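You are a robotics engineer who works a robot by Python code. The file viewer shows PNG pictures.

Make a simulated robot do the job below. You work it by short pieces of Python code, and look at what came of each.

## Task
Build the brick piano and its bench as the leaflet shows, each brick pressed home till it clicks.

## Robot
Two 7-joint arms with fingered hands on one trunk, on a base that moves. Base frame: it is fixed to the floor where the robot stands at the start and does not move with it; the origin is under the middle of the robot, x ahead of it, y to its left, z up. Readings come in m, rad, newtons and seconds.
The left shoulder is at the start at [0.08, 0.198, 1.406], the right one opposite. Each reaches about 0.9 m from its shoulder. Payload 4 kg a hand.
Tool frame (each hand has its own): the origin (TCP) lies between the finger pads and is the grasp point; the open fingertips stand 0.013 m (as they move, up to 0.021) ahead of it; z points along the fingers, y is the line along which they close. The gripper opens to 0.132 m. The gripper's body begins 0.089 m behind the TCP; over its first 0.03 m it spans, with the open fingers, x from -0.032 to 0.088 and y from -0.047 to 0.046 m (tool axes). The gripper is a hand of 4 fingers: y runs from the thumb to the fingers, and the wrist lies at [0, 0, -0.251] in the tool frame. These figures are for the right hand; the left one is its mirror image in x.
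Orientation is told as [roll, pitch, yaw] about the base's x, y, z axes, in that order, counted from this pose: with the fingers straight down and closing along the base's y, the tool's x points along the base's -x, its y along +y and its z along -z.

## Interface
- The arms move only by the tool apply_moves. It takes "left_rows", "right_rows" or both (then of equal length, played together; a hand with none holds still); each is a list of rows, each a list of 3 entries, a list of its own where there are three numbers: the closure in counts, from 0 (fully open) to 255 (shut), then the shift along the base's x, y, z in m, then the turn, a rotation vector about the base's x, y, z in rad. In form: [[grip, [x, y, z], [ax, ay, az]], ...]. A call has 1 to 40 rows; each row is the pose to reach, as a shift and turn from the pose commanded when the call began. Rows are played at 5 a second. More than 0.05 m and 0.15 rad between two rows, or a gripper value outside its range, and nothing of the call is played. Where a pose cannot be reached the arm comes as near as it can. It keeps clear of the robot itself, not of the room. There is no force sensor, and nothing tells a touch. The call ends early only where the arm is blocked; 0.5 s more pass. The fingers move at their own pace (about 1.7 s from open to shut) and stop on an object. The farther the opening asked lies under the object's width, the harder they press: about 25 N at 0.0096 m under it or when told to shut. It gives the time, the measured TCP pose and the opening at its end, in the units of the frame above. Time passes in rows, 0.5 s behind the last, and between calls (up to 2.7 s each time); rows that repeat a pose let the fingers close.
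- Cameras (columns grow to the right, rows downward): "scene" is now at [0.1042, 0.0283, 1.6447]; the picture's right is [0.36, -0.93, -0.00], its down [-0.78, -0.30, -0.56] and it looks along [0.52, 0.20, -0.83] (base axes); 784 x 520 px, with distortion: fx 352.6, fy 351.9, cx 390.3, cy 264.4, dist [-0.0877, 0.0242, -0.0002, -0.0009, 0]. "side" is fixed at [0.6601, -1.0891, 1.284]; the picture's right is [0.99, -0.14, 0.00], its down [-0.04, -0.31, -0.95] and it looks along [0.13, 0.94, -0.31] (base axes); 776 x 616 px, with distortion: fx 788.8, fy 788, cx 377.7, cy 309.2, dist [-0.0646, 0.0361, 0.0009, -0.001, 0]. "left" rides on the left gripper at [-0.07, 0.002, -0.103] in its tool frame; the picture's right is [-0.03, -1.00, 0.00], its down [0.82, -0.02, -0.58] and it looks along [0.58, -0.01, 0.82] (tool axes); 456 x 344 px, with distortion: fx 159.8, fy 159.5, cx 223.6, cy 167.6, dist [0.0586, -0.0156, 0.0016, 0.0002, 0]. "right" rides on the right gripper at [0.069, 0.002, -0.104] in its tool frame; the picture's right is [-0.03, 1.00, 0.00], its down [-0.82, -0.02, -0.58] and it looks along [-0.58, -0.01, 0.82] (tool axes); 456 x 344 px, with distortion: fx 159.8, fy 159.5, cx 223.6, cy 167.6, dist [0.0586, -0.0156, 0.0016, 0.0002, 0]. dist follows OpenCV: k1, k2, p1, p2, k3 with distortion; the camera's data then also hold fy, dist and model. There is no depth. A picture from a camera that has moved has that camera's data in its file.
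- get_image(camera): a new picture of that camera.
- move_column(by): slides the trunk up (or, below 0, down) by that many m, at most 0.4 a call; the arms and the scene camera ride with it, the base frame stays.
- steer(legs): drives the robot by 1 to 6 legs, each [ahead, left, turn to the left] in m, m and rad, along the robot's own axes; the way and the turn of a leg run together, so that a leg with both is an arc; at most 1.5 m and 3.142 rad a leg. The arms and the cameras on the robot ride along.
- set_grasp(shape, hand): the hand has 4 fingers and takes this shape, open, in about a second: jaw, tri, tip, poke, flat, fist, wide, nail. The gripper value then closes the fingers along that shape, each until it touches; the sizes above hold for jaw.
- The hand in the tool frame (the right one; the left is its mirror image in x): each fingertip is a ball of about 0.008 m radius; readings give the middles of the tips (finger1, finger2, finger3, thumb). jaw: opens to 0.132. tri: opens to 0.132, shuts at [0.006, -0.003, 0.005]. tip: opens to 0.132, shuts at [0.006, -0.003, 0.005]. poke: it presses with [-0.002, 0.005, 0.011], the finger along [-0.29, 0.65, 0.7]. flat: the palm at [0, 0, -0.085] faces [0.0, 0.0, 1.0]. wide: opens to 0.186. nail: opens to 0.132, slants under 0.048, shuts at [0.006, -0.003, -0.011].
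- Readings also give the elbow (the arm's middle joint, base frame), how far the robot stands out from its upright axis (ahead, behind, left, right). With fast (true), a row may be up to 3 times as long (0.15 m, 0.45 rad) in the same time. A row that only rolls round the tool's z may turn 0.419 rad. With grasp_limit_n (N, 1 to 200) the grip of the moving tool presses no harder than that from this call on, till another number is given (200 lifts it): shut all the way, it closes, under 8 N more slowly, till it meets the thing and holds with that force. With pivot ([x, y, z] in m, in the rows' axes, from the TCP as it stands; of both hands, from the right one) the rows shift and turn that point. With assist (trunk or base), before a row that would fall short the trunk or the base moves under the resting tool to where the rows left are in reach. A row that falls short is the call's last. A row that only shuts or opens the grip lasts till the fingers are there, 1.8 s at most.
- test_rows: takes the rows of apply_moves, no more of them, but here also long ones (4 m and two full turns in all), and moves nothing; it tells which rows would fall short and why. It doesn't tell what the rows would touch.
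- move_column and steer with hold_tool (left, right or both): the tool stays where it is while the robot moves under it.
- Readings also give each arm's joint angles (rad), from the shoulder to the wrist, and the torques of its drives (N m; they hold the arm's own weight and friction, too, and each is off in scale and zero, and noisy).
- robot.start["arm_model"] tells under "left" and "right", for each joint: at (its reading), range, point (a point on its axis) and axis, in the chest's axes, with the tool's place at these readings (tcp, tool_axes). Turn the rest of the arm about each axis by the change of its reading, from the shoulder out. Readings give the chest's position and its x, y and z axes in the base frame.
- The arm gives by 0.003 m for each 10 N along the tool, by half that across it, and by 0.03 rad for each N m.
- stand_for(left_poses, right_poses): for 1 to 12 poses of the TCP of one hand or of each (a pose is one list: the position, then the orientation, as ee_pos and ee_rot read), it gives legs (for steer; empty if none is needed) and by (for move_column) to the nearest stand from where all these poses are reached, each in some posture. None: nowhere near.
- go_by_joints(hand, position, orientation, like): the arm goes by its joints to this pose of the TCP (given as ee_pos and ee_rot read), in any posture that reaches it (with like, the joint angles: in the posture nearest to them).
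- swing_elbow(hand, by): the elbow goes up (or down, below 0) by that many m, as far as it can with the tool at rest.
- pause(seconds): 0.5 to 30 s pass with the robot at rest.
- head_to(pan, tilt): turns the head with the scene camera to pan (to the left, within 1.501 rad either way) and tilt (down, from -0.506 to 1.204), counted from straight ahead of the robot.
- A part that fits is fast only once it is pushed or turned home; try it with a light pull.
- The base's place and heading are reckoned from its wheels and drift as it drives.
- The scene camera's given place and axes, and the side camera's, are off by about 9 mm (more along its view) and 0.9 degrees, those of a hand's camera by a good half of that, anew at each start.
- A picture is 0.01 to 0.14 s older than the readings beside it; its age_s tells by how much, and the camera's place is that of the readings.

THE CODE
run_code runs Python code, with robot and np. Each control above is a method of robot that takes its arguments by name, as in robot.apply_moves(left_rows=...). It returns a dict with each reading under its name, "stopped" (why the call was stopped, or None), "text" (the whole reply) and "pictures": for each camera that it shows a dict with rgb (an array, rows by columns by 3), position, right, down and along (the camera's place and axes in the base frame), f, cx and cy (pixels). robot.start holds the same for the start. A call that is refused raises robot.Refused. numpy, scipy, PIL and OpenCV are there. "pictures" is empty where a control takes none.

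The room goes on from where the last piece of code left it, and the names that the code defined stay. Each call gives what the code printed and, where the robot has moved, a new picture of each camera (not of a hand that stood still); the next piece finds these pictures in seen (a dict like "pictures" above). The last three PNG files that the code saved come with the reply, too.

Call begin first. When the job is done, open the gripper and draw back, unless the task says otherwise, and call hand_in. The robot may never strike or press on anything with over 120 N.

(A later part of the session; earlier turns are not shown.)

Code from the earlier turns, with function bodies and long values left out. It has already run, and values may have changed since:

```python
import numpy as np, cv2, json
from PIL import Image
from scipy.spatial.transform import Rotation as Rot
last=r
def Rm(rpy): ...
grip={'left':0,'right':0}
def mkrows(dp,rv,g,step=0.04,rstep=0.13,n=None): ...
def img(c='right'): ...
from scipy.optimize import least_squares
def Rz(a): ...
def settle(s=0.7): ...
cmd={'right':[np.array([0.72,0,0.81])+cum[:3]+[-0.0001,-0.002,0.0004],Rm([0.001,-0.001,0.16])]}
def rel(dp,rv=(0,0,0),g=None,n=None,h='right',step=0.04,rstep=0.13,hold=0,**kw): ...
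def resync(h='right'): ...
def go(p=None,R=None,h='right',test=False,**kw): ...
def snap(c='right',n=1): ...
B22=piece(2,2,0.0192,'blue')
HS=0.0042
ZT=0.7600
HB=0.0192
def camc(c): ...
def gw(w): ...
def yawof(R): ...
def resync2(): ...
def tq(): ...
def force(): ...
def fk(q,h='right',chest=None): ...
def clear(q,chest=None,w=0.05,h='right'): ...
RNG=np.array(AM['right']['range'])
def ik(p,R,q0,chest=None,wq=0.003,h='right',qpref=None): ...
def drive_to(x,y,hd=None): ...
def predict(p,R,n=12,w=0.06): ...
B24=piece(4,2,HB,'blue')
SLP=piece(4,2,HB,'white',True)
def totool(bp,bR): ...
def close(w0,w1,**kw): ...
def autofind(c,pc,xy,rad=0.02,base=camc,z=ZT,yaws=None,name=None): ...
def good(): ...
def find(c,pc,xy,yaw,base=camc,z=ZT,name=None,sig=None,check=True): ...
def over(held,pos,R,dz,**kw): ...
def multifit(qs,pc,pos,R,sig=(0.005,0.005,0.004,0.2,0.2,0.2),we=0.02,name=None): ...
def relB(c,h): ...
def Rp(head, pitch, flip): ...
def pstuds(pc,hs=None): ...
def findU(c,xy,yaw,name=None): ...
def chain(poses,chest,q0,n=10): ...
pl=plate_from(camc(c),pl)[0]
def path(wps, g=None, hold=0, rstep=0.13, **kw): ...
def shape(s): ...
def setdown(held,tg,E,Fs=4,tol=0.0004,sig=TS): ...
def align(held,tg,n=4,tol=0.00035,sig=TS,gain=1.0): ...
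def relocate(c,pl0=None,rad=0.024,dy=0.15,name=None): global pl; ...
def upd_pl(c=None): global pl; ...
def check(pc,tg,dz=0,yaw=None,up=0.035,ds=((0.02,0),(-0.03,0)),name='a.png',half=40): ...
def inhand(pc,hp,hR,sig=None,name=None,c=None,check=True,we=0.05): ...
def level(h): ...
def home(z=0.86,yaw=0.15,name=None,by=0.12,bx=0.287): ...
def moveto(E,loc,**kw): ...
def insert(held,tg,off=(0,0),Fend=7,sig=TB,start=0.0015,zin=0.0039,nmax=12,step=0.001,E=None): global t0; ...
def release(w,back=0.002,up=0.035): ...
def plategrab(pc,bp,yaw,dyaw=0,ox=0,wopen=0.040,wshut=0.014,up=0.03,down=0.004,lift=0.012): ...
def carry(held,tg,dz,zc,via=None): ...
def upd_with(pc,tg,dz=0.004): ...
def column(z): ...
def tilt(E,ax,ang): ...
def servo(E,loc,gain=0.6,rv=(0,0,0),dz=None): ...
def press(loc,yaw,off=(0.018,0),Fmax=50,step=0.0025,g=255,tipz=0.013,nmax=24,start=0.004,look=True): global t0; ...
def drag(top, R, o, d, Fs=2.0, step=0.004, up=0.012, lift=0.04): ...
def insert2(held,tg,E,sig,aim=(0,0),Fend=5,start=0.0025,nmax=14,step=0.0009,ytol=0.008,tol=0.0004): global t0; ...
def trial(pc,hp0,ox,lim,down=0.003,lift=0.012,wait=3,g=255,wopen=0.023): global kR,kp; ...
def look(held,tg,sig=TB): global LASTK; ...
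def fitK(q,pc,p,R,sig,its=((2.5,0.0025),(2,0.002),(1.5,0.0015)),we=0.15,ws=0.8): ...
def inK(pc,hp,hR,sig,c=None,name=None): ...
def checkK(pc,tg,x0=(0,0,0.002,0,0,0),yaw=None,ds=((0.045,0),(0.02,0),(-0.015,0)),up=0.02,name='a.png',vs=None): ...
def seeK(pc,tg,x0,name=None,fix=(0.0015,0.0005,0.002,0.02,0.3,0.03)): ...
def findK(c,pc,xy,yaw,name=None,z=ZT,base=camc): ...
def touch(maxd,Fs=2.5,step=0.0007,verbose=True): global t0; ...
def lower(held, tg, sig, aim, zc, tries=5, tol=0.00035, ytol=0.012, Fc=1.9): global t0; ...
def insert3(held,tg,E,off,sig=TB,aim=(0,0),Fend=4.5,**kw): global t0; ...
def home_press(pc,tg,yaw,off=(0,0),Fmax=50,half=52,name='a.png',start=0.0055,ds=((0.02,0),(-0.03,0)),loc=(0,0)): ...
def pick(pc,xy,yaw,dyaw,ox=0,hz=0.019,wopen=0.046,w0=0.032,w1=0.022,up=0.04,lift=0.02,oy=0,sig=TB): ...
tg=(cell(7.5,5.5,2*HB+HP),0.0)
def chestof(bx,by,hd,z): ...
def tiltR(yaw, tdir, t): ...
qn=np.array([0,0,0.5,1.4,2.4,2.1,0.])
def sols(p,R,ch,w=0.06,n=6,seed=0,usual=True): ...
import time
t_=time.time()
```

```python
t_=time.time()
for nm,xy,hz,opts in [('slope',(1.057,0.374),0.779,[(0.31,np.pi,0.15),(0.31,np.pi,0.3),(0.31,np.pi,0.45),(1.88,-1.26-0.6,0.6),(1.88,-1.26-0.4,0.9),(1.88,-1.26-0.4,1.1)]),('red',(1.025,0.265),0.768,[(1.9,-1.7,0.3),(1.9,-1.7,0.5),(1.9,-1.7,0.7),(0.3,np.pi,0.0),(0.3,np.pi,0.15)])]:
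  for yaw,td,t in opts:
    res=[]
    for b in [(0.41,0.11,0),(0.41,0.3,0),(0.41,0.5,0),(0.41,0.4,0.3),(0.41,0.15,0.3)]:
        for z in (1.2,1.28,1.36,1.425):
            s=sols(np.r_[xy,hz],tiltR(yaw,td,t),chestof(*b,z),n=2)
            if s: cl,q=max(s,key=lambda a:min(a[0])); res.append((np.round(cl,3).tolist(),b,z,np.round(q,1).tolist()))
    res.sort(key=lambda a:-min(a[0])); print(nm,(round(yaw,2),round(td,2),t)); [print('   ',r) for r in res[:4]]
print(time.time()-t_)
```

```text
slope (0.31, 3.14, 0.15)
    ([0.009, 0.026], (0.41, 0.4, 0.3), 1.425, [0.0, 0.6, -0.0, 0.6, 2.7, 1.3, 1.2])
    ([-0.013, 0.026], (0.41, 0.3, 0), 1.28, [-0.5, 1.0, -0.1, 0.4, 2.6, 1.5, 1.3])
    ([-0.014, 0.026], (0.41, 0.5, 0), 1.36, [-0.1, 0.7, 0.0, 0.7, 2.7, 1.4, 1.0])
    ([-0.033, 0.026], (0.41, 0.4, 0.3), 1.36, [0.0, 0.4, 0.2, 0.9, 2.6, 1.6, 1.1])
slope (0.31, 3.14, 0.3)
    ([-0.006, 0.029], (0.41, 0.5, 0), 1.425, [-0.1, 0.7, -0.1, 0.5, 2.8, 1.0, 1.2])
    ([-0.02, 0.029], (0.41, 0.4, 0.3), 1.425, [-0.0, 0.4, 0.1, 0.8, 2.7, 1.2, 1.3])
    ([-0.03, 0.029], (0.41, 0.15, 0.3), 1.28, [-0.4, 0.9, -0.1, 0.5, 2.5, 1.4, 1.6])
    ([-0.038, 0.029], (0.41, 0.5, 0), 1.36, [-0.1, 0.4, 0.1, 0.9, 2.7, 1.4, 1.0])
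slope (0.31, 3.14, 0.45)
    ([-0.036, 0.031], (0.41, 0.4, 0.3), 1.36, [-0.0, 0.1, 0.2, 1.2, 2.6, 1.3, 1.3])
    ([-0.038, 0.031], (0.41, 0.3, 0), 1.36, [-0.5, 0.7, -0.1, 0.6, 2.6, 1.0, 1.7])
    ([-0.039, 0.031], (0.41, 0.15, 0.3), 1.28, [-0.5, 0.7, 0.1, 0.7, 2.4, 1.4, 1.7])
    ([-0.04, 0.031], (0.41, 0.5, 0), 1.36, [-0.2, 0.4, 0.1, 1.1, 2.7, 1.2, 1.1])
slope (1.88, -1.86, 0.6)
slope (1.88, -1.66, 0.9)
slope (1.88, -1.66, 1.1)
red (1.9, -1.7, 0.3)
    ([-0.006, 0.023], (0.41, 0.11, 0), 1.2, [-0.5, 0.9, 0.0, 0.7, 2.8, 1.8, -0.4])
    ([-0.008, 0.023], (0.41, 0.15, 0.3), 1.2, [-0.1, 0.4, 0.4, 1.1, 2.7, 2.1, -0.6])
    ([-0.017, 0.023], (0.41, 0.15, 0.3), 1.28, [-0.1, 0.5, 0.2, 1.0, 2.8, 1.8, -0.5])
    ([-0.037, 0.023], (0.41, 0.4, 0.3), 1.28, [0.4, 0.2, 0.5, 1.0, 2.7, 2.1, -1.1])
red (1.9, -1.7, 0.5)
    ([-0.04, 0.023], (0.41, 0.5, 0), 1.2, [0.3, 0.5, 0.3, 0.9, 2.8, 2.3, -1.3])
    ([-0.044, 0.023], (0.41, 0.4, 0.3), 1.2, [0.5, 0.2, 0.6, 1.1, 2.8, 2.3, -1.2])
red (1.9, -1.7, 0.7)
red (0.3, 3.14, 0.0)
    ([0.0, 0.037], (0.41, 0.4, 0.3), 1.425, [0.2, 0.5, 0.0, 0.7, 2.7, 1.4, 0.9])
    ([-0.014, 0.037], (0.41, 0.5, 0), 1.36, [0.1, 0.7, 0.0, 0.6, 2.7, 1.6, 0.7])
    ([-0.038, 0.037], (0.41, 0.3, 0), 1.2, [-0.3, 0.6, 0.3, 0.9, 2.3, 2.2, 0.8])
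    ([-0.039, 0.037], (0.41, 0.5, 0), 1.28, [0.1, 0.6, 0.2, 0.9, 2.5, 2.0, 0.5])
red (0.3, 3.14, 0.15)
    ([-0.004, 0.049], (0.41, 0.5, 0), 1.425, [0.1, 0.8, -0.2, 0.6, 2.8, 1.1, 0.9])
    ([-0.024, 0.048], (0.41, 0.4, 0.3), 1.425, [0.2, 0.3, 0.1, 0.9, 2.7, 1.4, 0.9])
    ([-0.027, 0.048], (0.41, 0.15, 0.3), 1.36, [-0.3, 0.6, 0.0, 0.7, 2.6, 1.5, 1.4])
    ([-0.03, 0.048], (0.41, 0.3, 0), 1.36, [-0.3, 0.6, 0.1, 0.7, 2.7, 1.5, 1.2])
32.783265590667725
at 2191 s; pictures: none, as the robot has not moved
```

```python
t_=time.time()
def sols2(p,R,ch,w=0.06,n=3,seed=0,qc=np.array([-0.2,0.6,0.2,1.0,-0.2,-1.6,0.])):
    rs=np.random.RandomState(seed); out=[]
    for i in range(n):
        q0=qc+rs.randn(7)*np.array([.3,.3,.3,.3,.3,.3,1.8])
        q,e=ik(p,R,q0,ch,wq=0.0005)
        if e<0.001: out.append((clear(q,ch,w),q))
    return out
for nm,xy,hz,opts in [('slope',(1.057,0.374),0.779,[(1.88,-1.26-0.6,0.6),(1.88,-1.26-0.4,0.8),(1.88,-1.26-0.4,1.0),(1.88,-1.26-0.4,1.2),(1.88,-1.26-0.6,1.0),(1.88,-1.26-0.6,1.2)]),('red',(1.025,0.265),0.768,[(1.9,-1.7,0.4),(1.9,-1.7,0.6),(1.9,-1.7,0.8)])]:
  for yaw,td,t in opts:
    res=[]
    for b in [(0.41,0.11,0),(0.40,0.11,0.2),(0.38,0.11,0.4)]:
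        for z in (1.05,1.12,1.2,1.28):
            s=sols2(np.r_[xy,hz],tiltR(yaw,td,t),chestof(*b,z),n=2)
            if s: cl,q=max(s,key=lambda a:min(a[0])); res.append((np.round(cl,3).tolist(),b,z,np.round(q,1).tolist()))
    res.sort(key=lambda a:-a[0][0]); print(nm,(round(yaw,2),round(td,2),t)); [print('   ',r) for r in res[:4]]
print(time.time()-t_)
```

```text
slope (1.88, -1.86, 0.6)
    ([-0.014, 0.007], (0.4, 0.11, 0.2), 1.05, [-0.3, 0.9, 0.2, 1.0, 1.0, -1.9, -2.2])
    ([-0.017, 0.007], (0.41, 0.11, 0), 1.05, [-0.6, 1.1, 0.1, 0.7, 0.9, -1.7, -2.4])
    ([-0.018, 0.007], (0.4, 0.11, 0.2), 1.12, [-0.3, 0.8, 0.1, 0.9, 0.9, -1.7, -2.4])
    ([-0.018, 0.007], (0.38, 0.11, 0.4), 1.05, [-0.1, 0.7, 0.3, 1.1, 1.1, -2.0, -2.2])
slope (1.88, -1.66, 0.8)
    ([0.018, 0.0], (0.4, 0.11, 0.2), 1.05, [-0.3, 0.8, 0.1, 1.0, 1.2, -1.8, -2.3])
    ([0.017, 0.0], (0.41, 0.11, 0), 1.05, [-0.5, 1.1, 0.0, 0.7, 1.2, -1.6, -2.5])
    ([0.014, 0.0], (0.4, 0.11, 0.2), 1.12, [-0.3, 0.8, 0.1, 0.9, 1.2, -1.6, -2.5])
    ([0.011, 0.0], (0.41, 0.11, 0), 1.12, [-0.5, 1.1, -0.1, 0.6, 1.1, -1.4, -2.7])
slope (1.88, -1.66, 1.0)
    ([0.04, 0.0], (0.41, 0.11, 0), 1.05, [-0.4, 0.9, 0.0, 0.8, 1.3, -1.5, -2.6])
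    ([0.04, 0.0], (0.4, 0.11, 0.2), 1.05, [-0.2, 0.8, 0.1, 1.0, 1.3, -1.6, -2.5])
    ([0.036, 0.0], (0.4, 0.11, 0.2), 1.12, [-0.2, 0.8, 0.0, 0.9, 1.3, -1.5, -2.7])
    ([0.035, 0.0], (0.41, 0.11, 0), 1.12, [-0.4, 1.0, -0.1, 0.7, 1.3, -1.3, -2.9])
slope (1.88, -1.66, 1.2)
    ([0.057, 0.0], (0.41, 0.11, 0), 1.05, [-0.4, 0.9, -0.0, 0.8, 1.5, -1.4, -2.8])
    ([0.056, 0.0], (0.4, 0.11, 0.2), 1.05, [-0.2, 0.7, 0.1, 1.1, 1.5, -1.5, -2.7])
    ([0.051, 0.0], (0.4, 0.11, 0.2), 1.12, [-0.2, 0.7, -0.0, 0.9, 1.5, -1.4, -2.9])
    ([0.047, 0.0], (0.38, 0.11, 0.4), 1.05, [0.1, 0.6, 0.1, 1.2, 1.5, -1.6, -2.6])
slope (1.88, -1.86, 1.0)
    ([0.035, 0.01], (0.41, 0.11, 0), 1.05, [-0.5, 0.8, 0.1, 1.1, 1.1, -1.4, -2.6])
    ([0.034, 0.01], (0.4, 0.11, 0.2), 1.05, [-0.3, 0.6, 0.2, 1.2, 1.1, -1.5, -2.5])
    ([0.03, 0.01], (0.4, 0.11, 0.2), 1.12, [-0.3, 0.6, 0.1, 1.1, 1.1, -1.3, -2.7])
    ([0.027, 0.01], (0.41, 0.11, 0), 1.12, [-0.5, 0.8, 0.0, 0.9, 1.1, -1.2, -2.8])
slope (1.88, -1.86, 1.2)
    ([0.052, 0.012], (0.41, 0.11, 0), 1.05, [-0.4, 0.7, 0.1, 1.1, 1.3, -1.2, -2.8])
    ([0.051, 0.012], (0.4, 0.11, 0.2), 1.05, [-0.2, 0.6, 0.1, 1.3, 1.3, -1.3, -2.7])
    ([0.047, 0.012], (0.4, 0.11, 0.2), 1.12, [-0.2, 0.6, 0.0, 1.2, 1.3, -1.2, -2.9])
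    ([0.043, 0.012], (0.38, 0.11, 0.4), 1.05, [0.0, 0.5, 0.1, 1.4, 1.3, -1.4, -2.7])
red (1.9, -1.7, 0.4)
    ([0.028, 0.023], (0.41, 0.11, 0), 1.05, [-0.5, 0.8, 0.2, 1.0, 1.2, -2.3, -2.1])
    ([0.027, 0.023], (0.4, 0.11, 0.2), 1.05, [-0.2, 0.7, 0.4, 1.1, 1.3, -2.4, -1.9])
    ([0.024, 0.023], (0.4, 0.11, 0.2), 1.12, [-0.2, 0.6, 0.3, 1.1, 1.1, -2.2, -2.2])
    ([0.021, 0.023], (0.41, 0.11, 0), 1.12, [-0.5, 0.8, 0.2, 0.9, 1.0, -2.0, -2.3])
red (1.9, -1.7, 0.6)
    ([0.053, 0.024], (0.41, 0.11, 0), 1.05, [-0.4, 0.7, 0.2, 1.1, 1.3, -2.1, -2.2])
    ([0.053, 0.024], (0.4, 0.11, 0.2), 1.05, [-0.2, 0.6, 0.3, 1.2, 1.4, -2.3, -2.1])
    ([0.053, 0.024], (0.4, 0.11, 0.2), 1.12, [-0.2, 0.5, 0.2, 1.2, 1.2, -2.0, -2.3])
    ([0.052, 0.024], (0.41, 0.11, 0), 1.12, [-0.4, 0.7, 0.2, 1.1, 1.1, -1.9, -2.4])
red (1.9, -1.7, 0.8)
    ([0.05, 0.024], (0.41, 0.11, 0), 1.05, [-0.3, 0.6, 0.2, 1.2, 1.3, -2.0, -2.3])
    ([0.05, 0.024], (0.41, 0.11, 0), 1.12, [-0.3, 0.6, 0.1, 1.1, 1.3, -1.8, -2.5])
    ([0.05, 0.024], (0.41, 0.11, 0), 1.2, [-0.3, 0.6, 0.0, 1.0, 1.2, -1.6, -2.8])
    ([0.05, 0.024], (0.41, 0.11, 0), 1.28, [-0.3, 0.7, 0.3, 0.1, 1.2, -1.1, 3.0])
17.205658435821533
at 2191 s; pictures: none, as the robot has not moved
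```

```python
def ikhigh(p,R,ch,q0=None,w=0.075):
    # posture with the elbow highest / lowest along the self-motion
    out=[]
    for q4 in np.arange(0.06,1.3,0.1):
        q0_=np.array([0,0.7,0,q4,2.7,1.3,1.1]) if q0 is None else np.r_[q0[:3],q4,q0[4:]]
        def f(x):
            q=np.r_[x[:3],q4,x[3:]]; _,t,TR,_=fk(q,'right',ch); return np.r_[t-p,0.2*Rot.from_matrix(TR@R.T).as_rotvec()]
        idx=[0,1,2,4,5,6]; s=least_squares(f,np.clip(q0_[idx],RNG[idx,0]+0.021,RNG[idx,1]-0.021),bounds=(RNG[idx,0]+0.02,RNG[idx,1]-0.02),max_nfev=40)
        if np.linalg.norm(s.fun)<0.001:
            q=np.r_[s.x[:3],q4,s.x[3:]]; out.append((clear(q,ch,w),q))
    return out
t_=time.time()
for t in (0.0,0.12):
  for bx in (0.40,0.42,0.44,0.46,0.48):
    for dz in (0,0.03):
        o=ikhigh(np.array([1.057,0.374,0.779+dz]),tiltR(0.31,np.pi,t),chestof(bx,0.5,0,1.425))
        print(t,bx,dz,[(round(q[3],2),round(q[2],2),round(c[0],3)) for c,q in o][::2], round(o[0][0][1],3) if o else None)
print(time.time()-t_)
```

```text
0.0 0.4 0 [] None
0.0 0.4 0.03 [] None
0.0 0.42 0 [] None
0.0 0.42 0.03 [] None
0.0 0.44 0 [] None
0.0 0.44 0.03 [] None
0.0 0.46 0 [] None
0.0 0.46 0.03 [(np.float64(0.06), np.float64(0.32), np.float64(0.072)), (np.float64(0.26), np.float64(0.27), np.float64(0.058)), (np.float64(0.46), np.float64(0.12), np.float64(0.048)), (np.float64(0.66), np.float64(-0.12), np.float64(0.041))] 0.016
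0.0 0.48 0 [(np.float64(0.06), np.float64(0.27), np.float64(0.057)), (np.float64(0.26), np.float64(0.23), np.float64(0.042)), (np.float64(0.46), np.float64(0.08), np.float64(0.032)), (np.float64(0.66), np.float64(-0.18), np.float64(0.025))] 0.016
0.0 0.48 0.03 [(np.float64(0.06), np.float64(0.59), np.float64(0.065)), (np.float64(0.26), np.float64(0.51), np.float64(0.052)), (np.float64(0.46), np.float64(0.37), np.float64(0.041)), (np.float64(0.66), np.float64(0.17), np.float64(0.031)), (np.float64(0.86), np.float64(-0.1), np.float64(0.025))] 0.016
0.12 0.4 0 [] None
0.12 0.4 0.03 [] None
0.12 0.42 0 [] None
0.12 0.42 0.03 [(np.float64(0.16), np.float64(0.04), np.float64(0.058)), (np.float64(0.36), np.float64(-0.02), np.float64(0.047)), (np.float64(0.56), np.float64(-0.36), np.float64(0.044))] 0.023
0.12 0.44 0 [(np.float64(0.26), np.float64(-0.06), np.float64(0.036)), (np.float64(0.46), np.float64(-0.27), np.float64(0.029))] 0.023
0.12 0.44 0.03 [(np.float64(0.06), np.float64(0.45), np.float64(0.054)), (np.float64(0.26), np.float64(0.38), np.float64(0.043)), (np.float64(0.46), np.float64(0.25), np.float64(0.034)), (np.float64(0.66), np.float64(0.03), np.float64(0.027)), (np.float64(0.86), np.float64(-0.31), np.float64(0.025))] 0.023
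0.12 0.46 0 [(np.float64(0.06), np.float64(0.41), np.float64(0.036)), (np.float64(0.26), np.float64(0.35), np.float64(0.025)), (np.float64(0.46), np.float64(0.21), np.float64(0.016)), (np.float64(0.66), np.float64(-0.01), np.float64(0.008)), (np.float64(0.86), np.float64(-0.42), np.float64(0.008))] 0.023
0.12 0.46 0.03 [(np.float64(0.06), np.float64(0.67), np.float64(0.049)), (np.float64(0.26), np.float64(0.59), np.float64(0.039)), (np.float64(0.46), np.float64(0.45), np.float64(0.03)), (np.float64(0.66), np.float64(0.26), np.float64(0.021)), (np.float64(0.86), np.float64(0.01), np.float64(0.015)), (np.float64(1.06), np.float64(-0.37), np.float64(0.014))] 0.023
0.12 0.48 0 [(np.float64(0.06), np.float64(0.64), np.float64(0.031)), (np.float64(0.26), np.float64(0.55), np.float64(0.021)), (np.float64(0.46), np.float64(0.41), np.float64(0.011)), (np.float64(0.66), np.float64(0.22), np.float64(0.002)), (np.float64(0.86), np.float64(-0.04), np.float64(-0.004)), (np.float64(1.06), np.float64(-0.43), np.float64(-0.004))] 0.023
0.12 0.48 0.03 [(np.float64(0.06), np.float64(0.84), np.float64(0.047)), (np.float64(0.26), np.float64(0.75), np.float64(0.037)), (np.float64(0.46), np.float64(0.61), np.float64(0.028)), (np.float64(0.66), np.float64(0.44), np.float64(0.018)), (np.float64(0.86), np.float64(0.21), np.float64(0.01)), (np.float64(1.06), np.float64(-0.09), np.float64(0.005))] 0.023
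9.980475664138794
at 2191 s; pictures: none, as the robot has not moved
```

```python
t_=time.time()
for nm,xy,yaw,t,w in [('b24',(1.012,0.541),0.58,0,0.044),('b22',(0.985,0.674),-0.05+np.pi/2,0,0.044),('b22',(0.985,0.674),-0.05,0,0.044),('slope',(1.057,0.374),0.31,0.0,0.075)]:
  print(nm,yaw)
  for hd in (0,0.3):
    for bx in (0.38,0.40,0.42,0.44,0.46,0.48,0.50,0.52):
        o=ikhigh(np.array([xy[0],xy[1],0.78]),tiltR(yaw,np.pi,t),chestof(bx,0.45,hd,1.425),q0=np.array([0,0.7,0,0,2.7,1.3,1.4-yaw]),w=w)
        if o: print('  ',hd,bx,[(float(round(q[3],2)),float(round(c[0],3))) for c,q in o][::2], round(o[0][0][1],3))
print(time.time()-t_)
```

```text
b24 0.58
   0 0.52 [(0.06, 0.042), (0.26, 0.031), (0.46, 0.022), (0.66, 0.017)] 0.072
   0.3 0.44 [(0.06, 0.041), (0.26, 0.03), (0.46, 0.021), (0.66, 0.018)] 0.072
   0.3 0.46 [(0.06, 0.035), (0.26, 0.025), (0.46, 0.016), (0.66, 0.009), (0.86, 0.005)] 0.072
   0.3 0.48 [(0.06, 0.033), (0.26, 0.023), (0.46, 0.014), (0.66, 0.005), (0.86, -0.002), (1.06, -0.002)] 0.072
   0.3 0.5 [(0.06, 0.032), (0.26, 0.022), (0.46, 0.012), (0.66, 0.003), (0.86, -0.005), (1.06, -0.009)] 0.072
   0.3 0.52 [(0.06, 0.032), (0.26, 0.022), (0.46, 0.012), (0.66, 0.002), (0.86, -0.006), (1.06, -0.012), (1.26, -0.013)] 0.072
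b22 1.5207963267948965
   0.3 0.52 [(0.06, 0.041), (0.26, 0.029), (0.46, 0.022)] 0.106
b22 -0.05
   0.3 0.52 [(0.06, 0.041), (0.26, 0.029), (0.46, 0.022)] 0.113
slope 0.31
   0 0.48 [(0.06, 0.068), (0.26, 0.05), (0.46, 0.04)] 0.017
   0 0.5 [(0.06, 0.054), (0.26, 0.04), (0.46, 0.028), (0.66, 0.019), (0.86, 0.017)] 0.016
   0 0.52 [(0.06, 0.049), (0.26, 0.036), (0.46, 0.023), (0.66, 0.013), (0.86, 0.005), (1.06, 0.006)] 0.016
   0.3 0.42 [(0.06, 0.067), (0.26, 0.048), (0.46, 0.038)] 0.016
   0.3 0.44 [(0.06, 0.052), (0.26, 0.039), (0.46, 0.027), (0.66, 0.018), (0.86, 0.015)] 0.016
   0.3 0.46 [(0.06, 0.048), (0.26, 0.035), (0.46, 0.022), (0.66, 0.012), (0.86, 0.004), (1.06, 0.003)] 0.016
   0.3 0.48 [(0.06, 0.045), (0.26, 0.033), (0.46, 0.02), (0.66, 0.009), (0.86, -0.001), (1.06, -0.006)] 0.016
   0.3 0.5 [(0.06, 0.044), (0.26, 0.032), (0.46, 0.019), (0.66, 0.007), (0.86, -0.003), (1.06, -0.01), (1.26, -0.013)] 0.016
   0.3 0.52 [(0.06, 0.044), (0.26, 0.032), (0.46, 0.019), (0.66, 0.007), (0.86, -0.004), (1.06, -0.012), (1.26, -0.018)] 0.016
37.34149885177612
at 2191 s; pictures: none, as the robot has not moved
```

```python
go([0.755,0.004,0.90],[0,0,0.3],step=0.03)
resync('left'); print(go(cmd['left'][0]+[0,0,0.12],h='left',test=True))
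```

```text
left hand would fall short: row 1, 2, 3, 4 (row 1: joint 3, 6 at its end (1 is at the shoulder); short by 0.008 m and 0.0 rad; no clear posture reaches the last pose from here; it does with the base -0.071 m ahead and -0.071 to the left; it does with the tool turned by [0.524, -0.087, 0.0] rad about the base axes; with assist the robot looks for a place from which the rows are in reach)
left fingertips at the last pose, as now bent (base frame): [[0.716, 0.747, 1.204], [0.686, 0.726, 1.204], [0.77, 0.605, 1.203], [0.8, 0.625, 1.204]]
at 2193 s; pictures: scene, right, side
```

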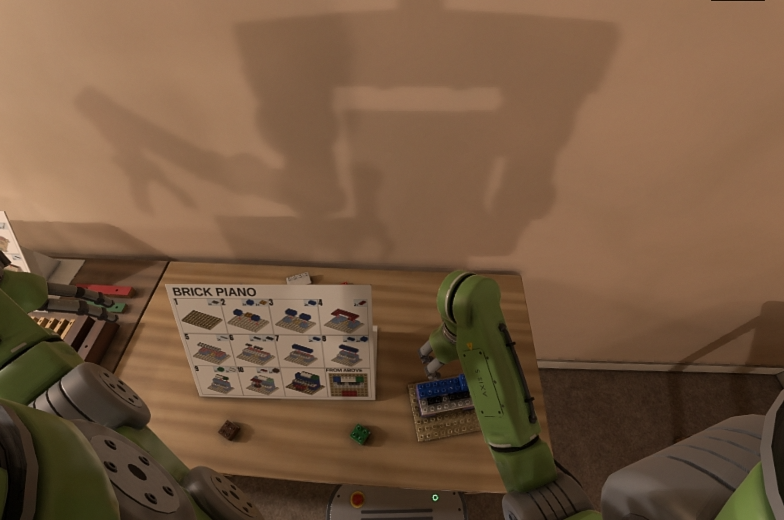

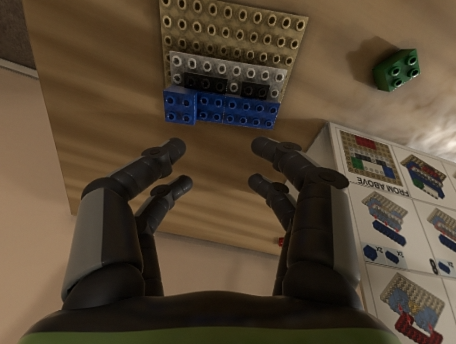

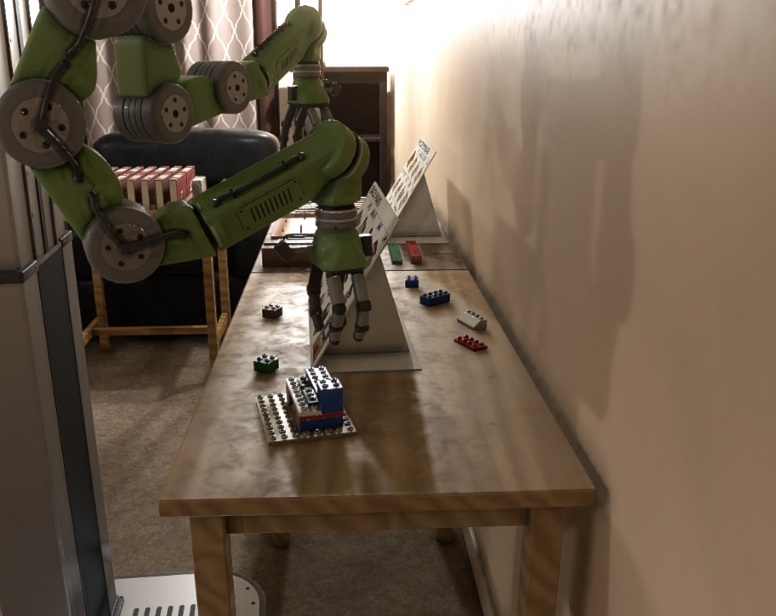

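```python
txt=robot.test_rows(left_rows=mkrows(np.array([0,0.05,0.12]),np.array([0.6,-0.1,0]),grip['left']))['text']; print(txt)
if 'short' not in txt:
    rel([0,0.05,0.12],[0.6,-0.1,0],h='left')
    drive_to(0.29,0.114); drive_to(0.297,0.97,0)
    print(last['text'])
```

```text
every row is in reach
left fingertips at the last pose, as now bent (base frame): [[0.714, 0.788, 1.243], [0.685, 0.772, 1.228], [0.773, 0.669, 1.167], [0.801, 0.685, 1.181]]
base [0.2888, 0.1137, 0.0] R [0.6597, 0.0024, 0.9013] L [0.6462, 0.7266, 1.2104]
base [0.2961, 0.9758, 0.001] R [0.6672, 0.8641, 0.9008] L [0.6546, 1.5873, 1.2089]
t: 2203.0
left_ee_pos: [0.6546, 1.5873, 1.2089]
left_ee_rot: [0.468, -0.415, 0.501]
left_grip_width: 0.1317
left_shape: jaw
left_fingertips: [[-0.0179, 0.0739, 0.0041], [0.0175, 0.0737, 0.0054], [0.0179, -0.0748, 0.0051], [-0.0177, -0.0745, 0.0057]]
left_joint angles: [0.824, -0.079, 1.421, 1.173, 0.689, -2.559, 2.155]
left_joint torques: [1.02, 10.62, 12.04, 5.88, -0.11, -0.11, 0.07]
left_elbow: [0.4841, 1.2886, 1.1889]
right_ee_pos: [0.6672, 0.8641, 0.9008]
right_ee_rot: [-0.005, 0.003, 0.299]
right_grip_width: 0.0503
right_shape: jaw
right_fingertips: [[0.0188, 0.033, 0.0048], [-0.018, 0.0329, 0.0065], [-0.0177, -0.0328, 0.0049], [0.0193, -0.0329, 0.0047]]
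right_joint angles: [-0.286, -0.466, 0.749, 1.716, 2.026, 2.656, 0.449]
right_joint torques: [0.36, 1.95, 10.89, 8.92, -0.03, -0.09, 0.06]
right_elbow: [0.3845, 0.7782, 1.0586]
trunk travel left (down, up): [-0.769, 0.071]
robot x, y, heading: [0.2961, 0.9758, 0.001]
stands out: [0.429, 0.275, 0.687, 0.284]
chest position: [0.3011, 0.9765, 1.3596]
chest axes: [[1.0, 0.0029, -0.0015], [-0.003, 1.0, -0.0014], [0.0015, 0.0014, 1.0]]
head pan, tilt: [0.0, 0.948]
at 2203 s; pictures: scene, right, left, side
```

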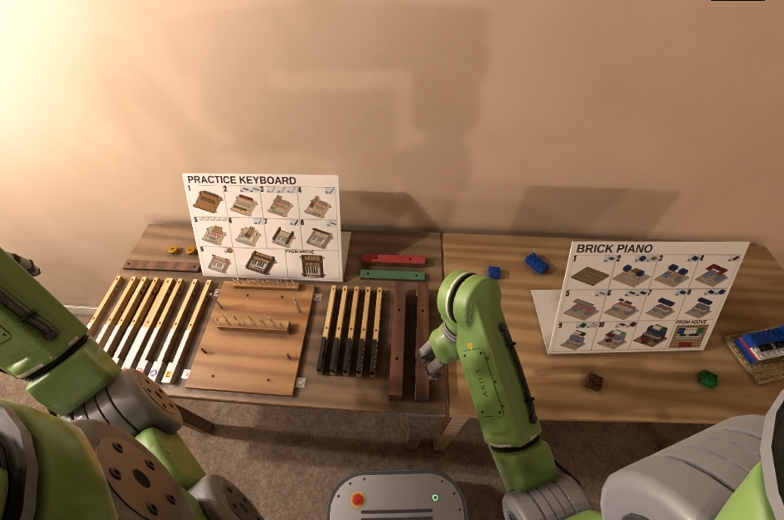

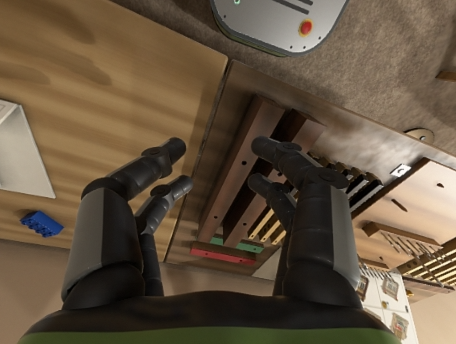

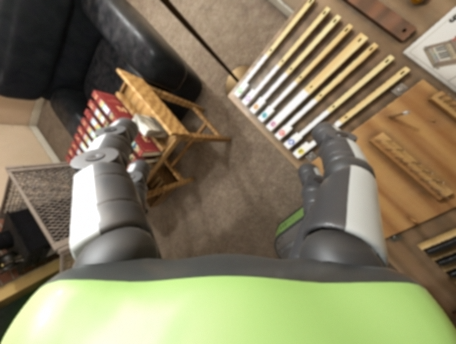

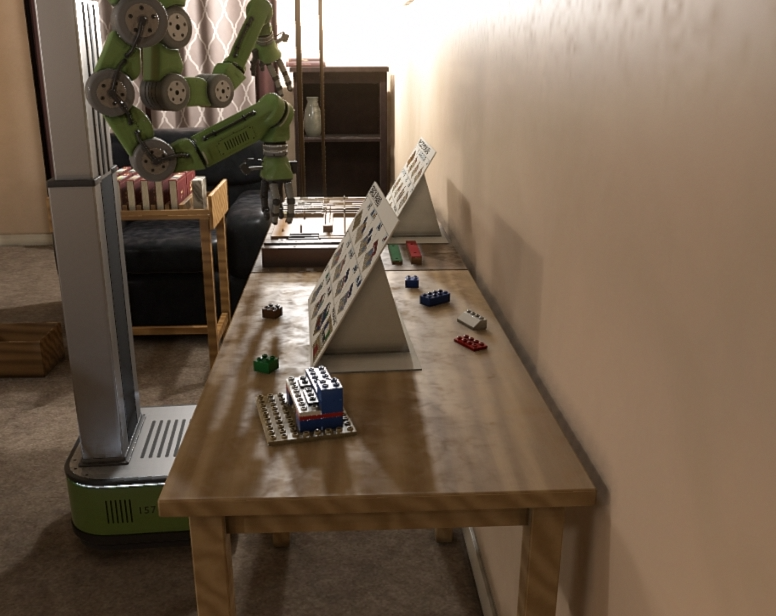

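```python
go([0.85,0.72,0.98],[0,0,0.6]); column(1.245)
predict([0.95,0.69,0.85],[0,0,0.9]); print(cmd['right'][0])
go([0.95,0.69,0.85],[0,0,0.9]); resync2()
c=snap(n=2); img(c,'b.png') if False else None
Image.fromarray(cv2.resize(c['rgb'].astype(np.uint8)[::-1,::-1],None,fx=3,fy=3,interpolation=cv2.INTER_CUBIC)).save('a.png')
print(clear(np.array(last['right_joint angles'])),last['right_joint angles'],last['chest position'])
```

```text
chest [0.3013, 0.9756, 1.2526]
  predict: ik err 0.0 leaflet 0.035 (end 0.044 ) wall 0.139 q [ 0.16  0.65  0.48  0.62  2.37  2.19 -0.25]
[0.8501 0.7194 0.8643]
resync [ 0.6  0.1 -1. ] [-0.1 -5.   4. ]
(np.float64(0.04366281466914778), np.float64(0.14118997917359666)) [0.157, 0.642, 0.485, 0.639, 2.37, 2.196, -0.26] [0.3019, 0.9755, 1.2526]
at 2211 s; pictures: scene, right, left, side, a.png
```

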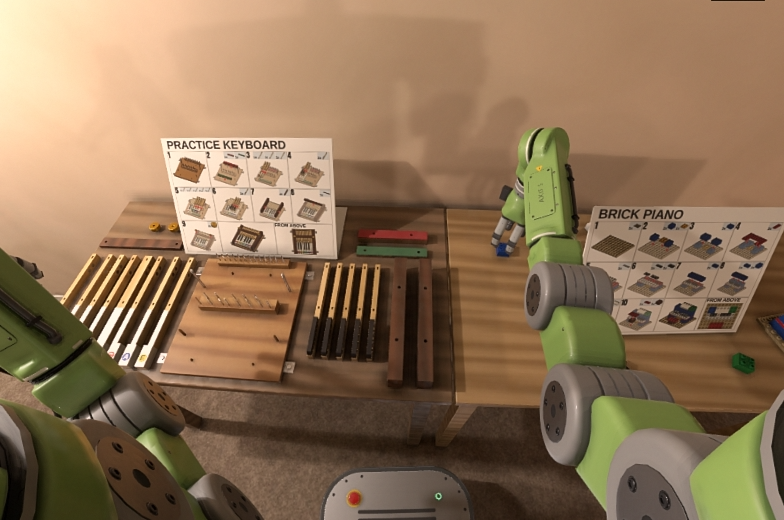

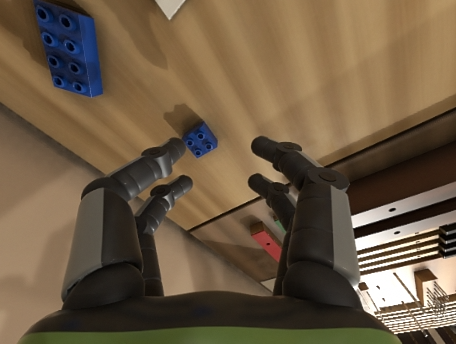

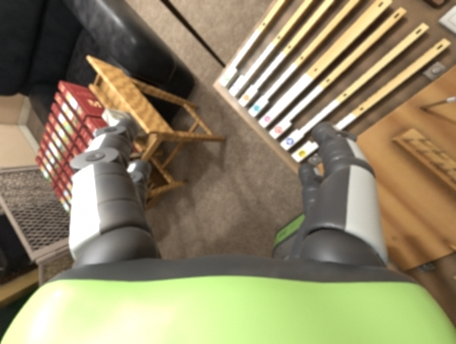

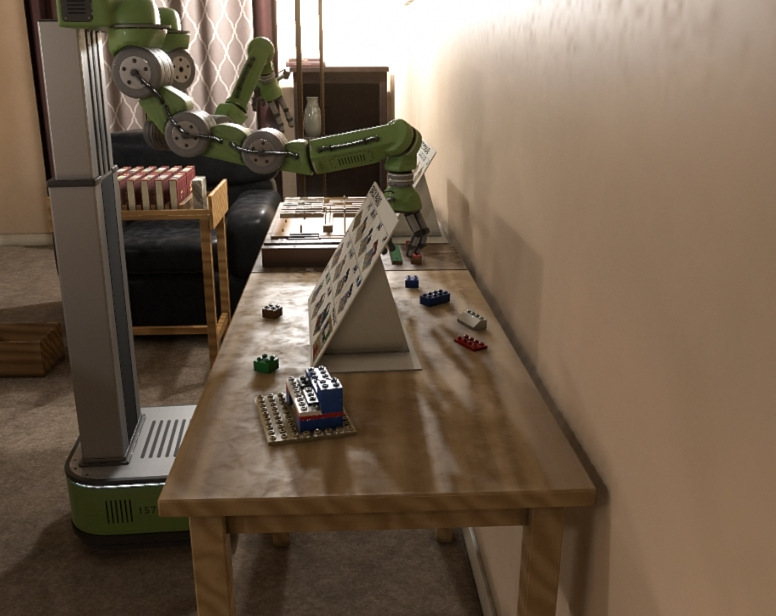

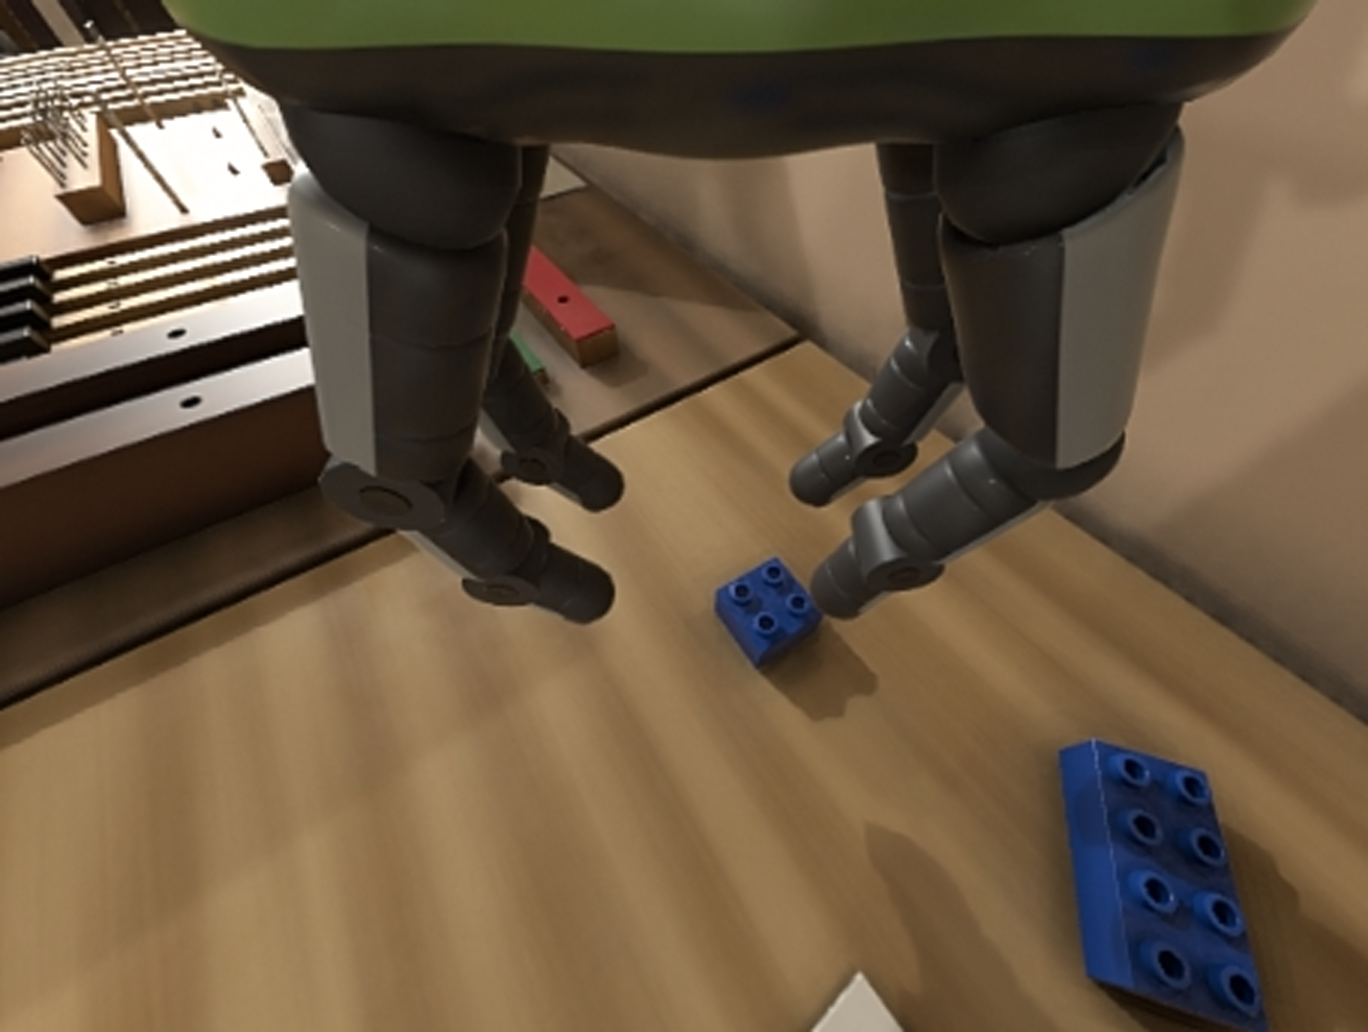

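```python
b22,R22=autofind(c,B22,(0.985,0.674),0.03,yaws=np.arange(-0.8,0.8,0.025),name='a.png')
b24,R24_=autofind(c,B24,(1.012,0.541),0.03,yaws=np.arange(0.2,1.0,0.025),name='b.png')
q=camc(c)
def px2z(q,u,v,z):
    d=cv2.undistortPoints(np.array([[[u,v]]],float),np.array([[q['f'],0,q['cx']],[0,q.get('fy',q['f']),q['cy']],[0,0,1]]),np.array(q['dist'],float))[0,0]
    r=d[0]*np.array(q['right'])+d[1]*np.array(q['down'])+np.array(q['along']); p=np.array(q['position']); return p+r*(z-p[2])/r[2]
print('foot corner',px2z(q,169.3,19.6,0.762))
yw=yawof(R24_)
for t in (0.5,0.6,0.7):
    Rt=tiltR(yw+np.pi/2,yw+np.pi/2,t); print(t,np.round(Rt[:,0],2),np.round(Rt[:,2],2))
    pt=b24+[0,0,0.013]-Rt@np.array([-0.018,0,0.005]); predict(pt,Rt,w=0.076); print(go(pt,Rt,test=True)[:200])
```

```text
auto score 0.45
  found [0.9772 0.6818 0.76  ] -0.1278 studs 4/4 rms 0.07
  auto score 0.45
  found [1.0072 0.5471 0.76  ] 0.5818 studs 7/8 rms 0.12
foot corner [0.9208 0.5847 0.762 ]
0.5 [ 0.48 -0.73  0.48] [ 0.26 -0.4  -0.88]
  predict: ik err 0.0 leaflet 0.018 (end 0.018 ) wall 0.069 q [ 0.25  0.84  0.15  0.45  2.41  1.29 -1.07]
every row is in reach
right fingertips at the last pose, as now bent (base frame): [[0.996, 0.503, 0.791], [0.979, 0.529, 0.773], [1.034, 0.566, 0.774], [1.052, 0.539, 0.792]]
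0.6 [ 0.45 -0.69  0.56] [ 0.31 -0.47 -0.83]
  predict: ik err 0.0 leaflet 0.035 (end 0.035 ) wall 0.071 q [ 0.22  0.71  0.24  0.54  2.33  1.27 -1.01]
every row is in reach
right fingertips at the last pose, as now bent (base frame): [[0.995, 0.505, 0.794], [0.979, 0.529, 0.773], [1.034, 0.566, 0.774], [1.051, 0.54, 0.795]]
0.7 [ 0.42 -0.64  0.64] [ 0.35 -0.54 -0.76]
  predict: ik err 0.0 leaflet 0.039 (end 0.039 ) wall 0.073 q [ 0.19  0.62  0.28  0.6   2.24  1.22 -0.93]
every row is in reach
right fingertips at the last pose, as now bent (base frame): [[0.994, 0.507, 0.797], [0.979, 0.529, 0.773], [1.034, 0.566, 0.774], [1.049, 0.542, 0.798]]
at 2211 s; pictures: scene, side, a.png, b.png
```

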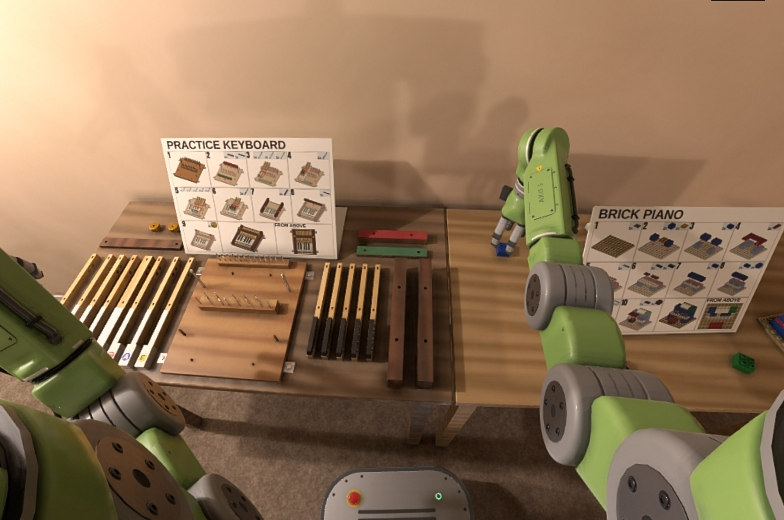

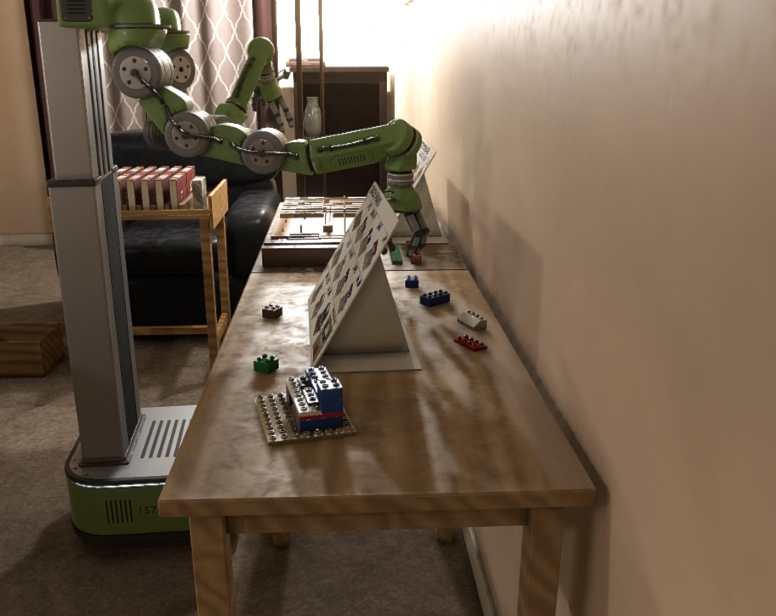

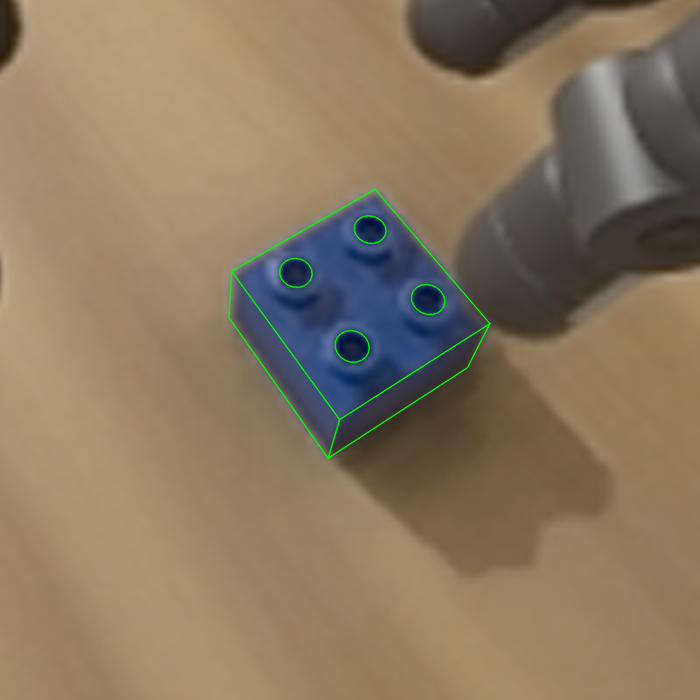

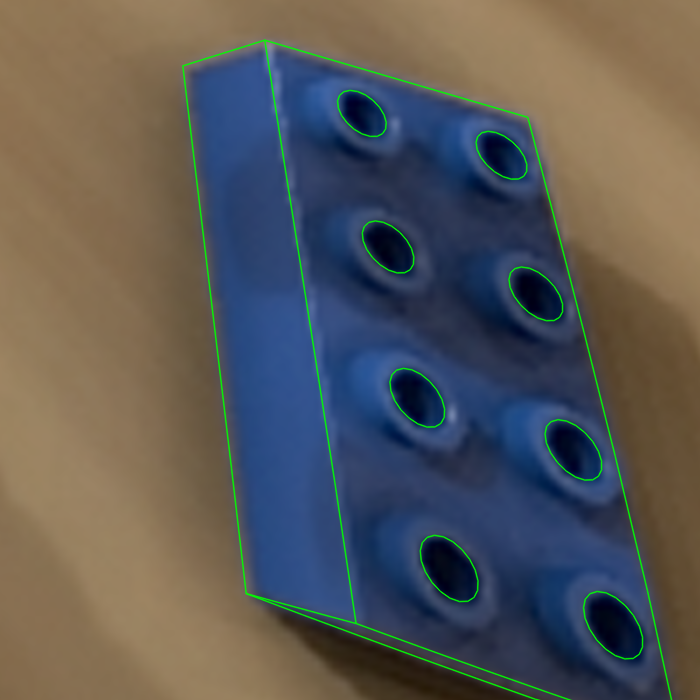

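```python
def cl(w=0.06):
    q=np.array(last['right_joint angles']); c_=clear(q,w=w); print('  clear',np.round(c_,3),'q',np.round(q,2),'chest',last['chest position'],'elbow',last['right_elbow']); return c_
Rt=tiltR(yw+np.pi/2,yw+np.pi/2,0.65); o=np.array([-0.018,0,0.005]); pt=b24+[0,0,0.013]-Rt@o
p1=pt+[-0.035,0.055,0.06]; predict(p1,Rt,w=0.076)
go(p1,Rt,g=gw(0.076),step=0.02); settle(); cl(0.076)
p2=pt+[-0.005,0.008,0.03]; out=predict(p2,Rt,w=0.076)
if out[:,1].min()>0.02:
    go(p2,Rt,step=0.015); resync2(); cl(0.076)
    b24,R24_=find(snap(n=2),B24,b24,yw,name='a.png')
```

```text
predict: ik err 0.0 leaflet 0.046 (end 0.059 ) wall 0.112 q [ 0.12  0.32  0.65  0.8   2.17  1.6  -1.16]
  clear [0.058 0.114] q [ 0.11  0.31  0.65  0.81  2.16  1.61 -1.16] chest [0.3016, 0.9755, 1.2526] elbow [0.5895, 0.7571, 1.0238]
  predict: ik err 0.0 leaflet 0.045 (end 0.045 ) wall 0.078 q [ 0.19  0.56  0.42  0.62  2.26  1.37 -1.06]
resync [-0.5  1.   0.8] [-5.1  0.5 -4.1]
  clear [0.045 0.078] q [ 0.19  0.55  0.43  0.62  2.25  1.38 -1.06] chest [0.3018, 0.9754, 1.2526] elbow [0.6225, 0.7296, 1.0469]
  found [1.0066 0.5492 0.76  ] 0.582 studs 8/8 rms 0.12
at 2217 s; pictures: scene, right, side, a.png
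```

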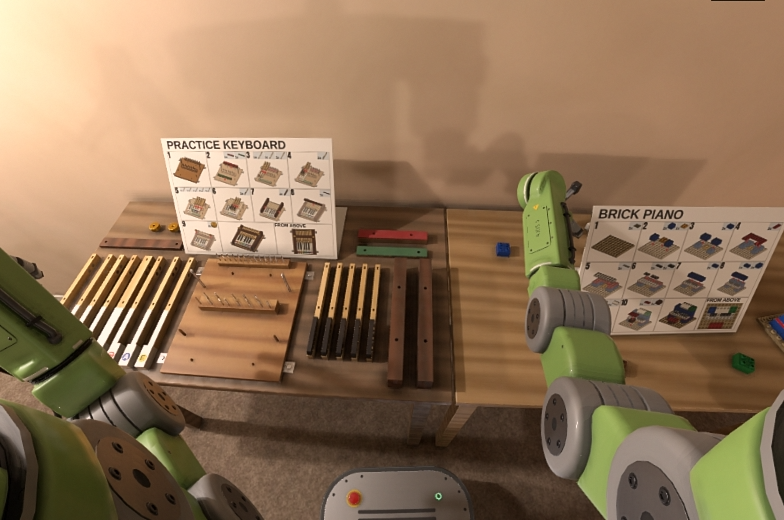

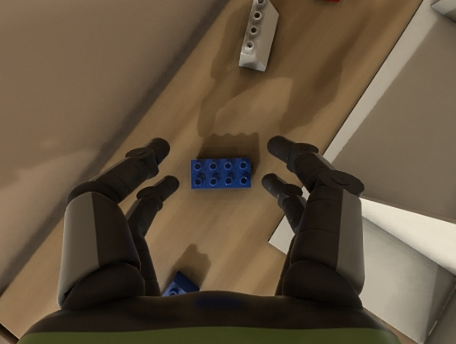

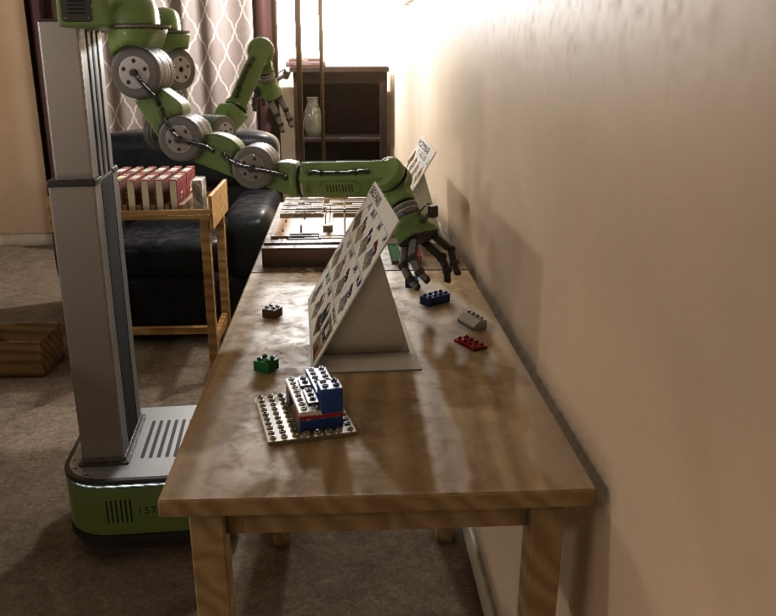

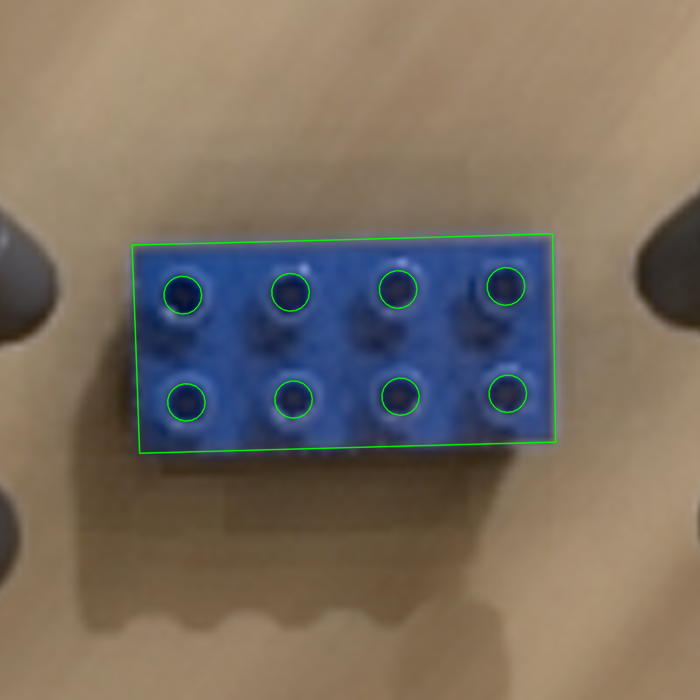

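```python
c=snap(n=2)
try: print(px2z(camc(c),256,27,ZT+HB+HS)); sp,sR=find(c,SLP,(1.052,0.381),-1.26,name='b.png',check=False)
except Exception as e: print(e)
pt=b24+[0,0,0.0135]-Rt@o
go(pt+[0,0,0.005],Rt,step=0.01); settle(0.5); cl(0.076); t0=tq()[3]
go(pt,Rt); settle(0.5); print('F',force())
b24,R24_=find(snap(n=2),B24,b24,yw); hp,hR=totool(b24,R24_); print(hp)
close(0.064,0.054); rel([0,0,0.015],step=0.008); settle(0.5)
held=inhand(B24,hp,hR,sig=[0.004,0.004,0.003,0.1,0.1,0.1],name='a.png'); cl()
```

```text
[1.0563 0.3974 0.7834]
  found [1.0548 0.3838 0.76  ] -1.2602 studs 1/4 rms 0.00
  clear [0.039 0.074] q [ 0.21  0.62  0.33  0.56  2.29  1.27 -1.  ] chest [0.3013, 0.9751, 1.2514] elbow [0.6312, 0.7262, 1.0483]
F 0.186230869714016
  found [1.0068 0.5485 0.76  ] 0.5774 studs 8/8 rms 0.07
[-0.0256  0.0003  0.0162]
  inhand [-25.93  -0.67  15.82] [  522.9  -530.8 -1515.4] w 0.0547 studs 8/8 rms 0.11 t 2223.8
  clear [0.04 0.08] q [ 0.21  0.6   0.36  0.58  2.28  1.3  -1.02] chest [0.3012, 0.9751, 1.2515] elbow [0.6279, 0.7281, 1.0485]
at 2224 s; pictures: scene, right, side, b.png, a.png
```

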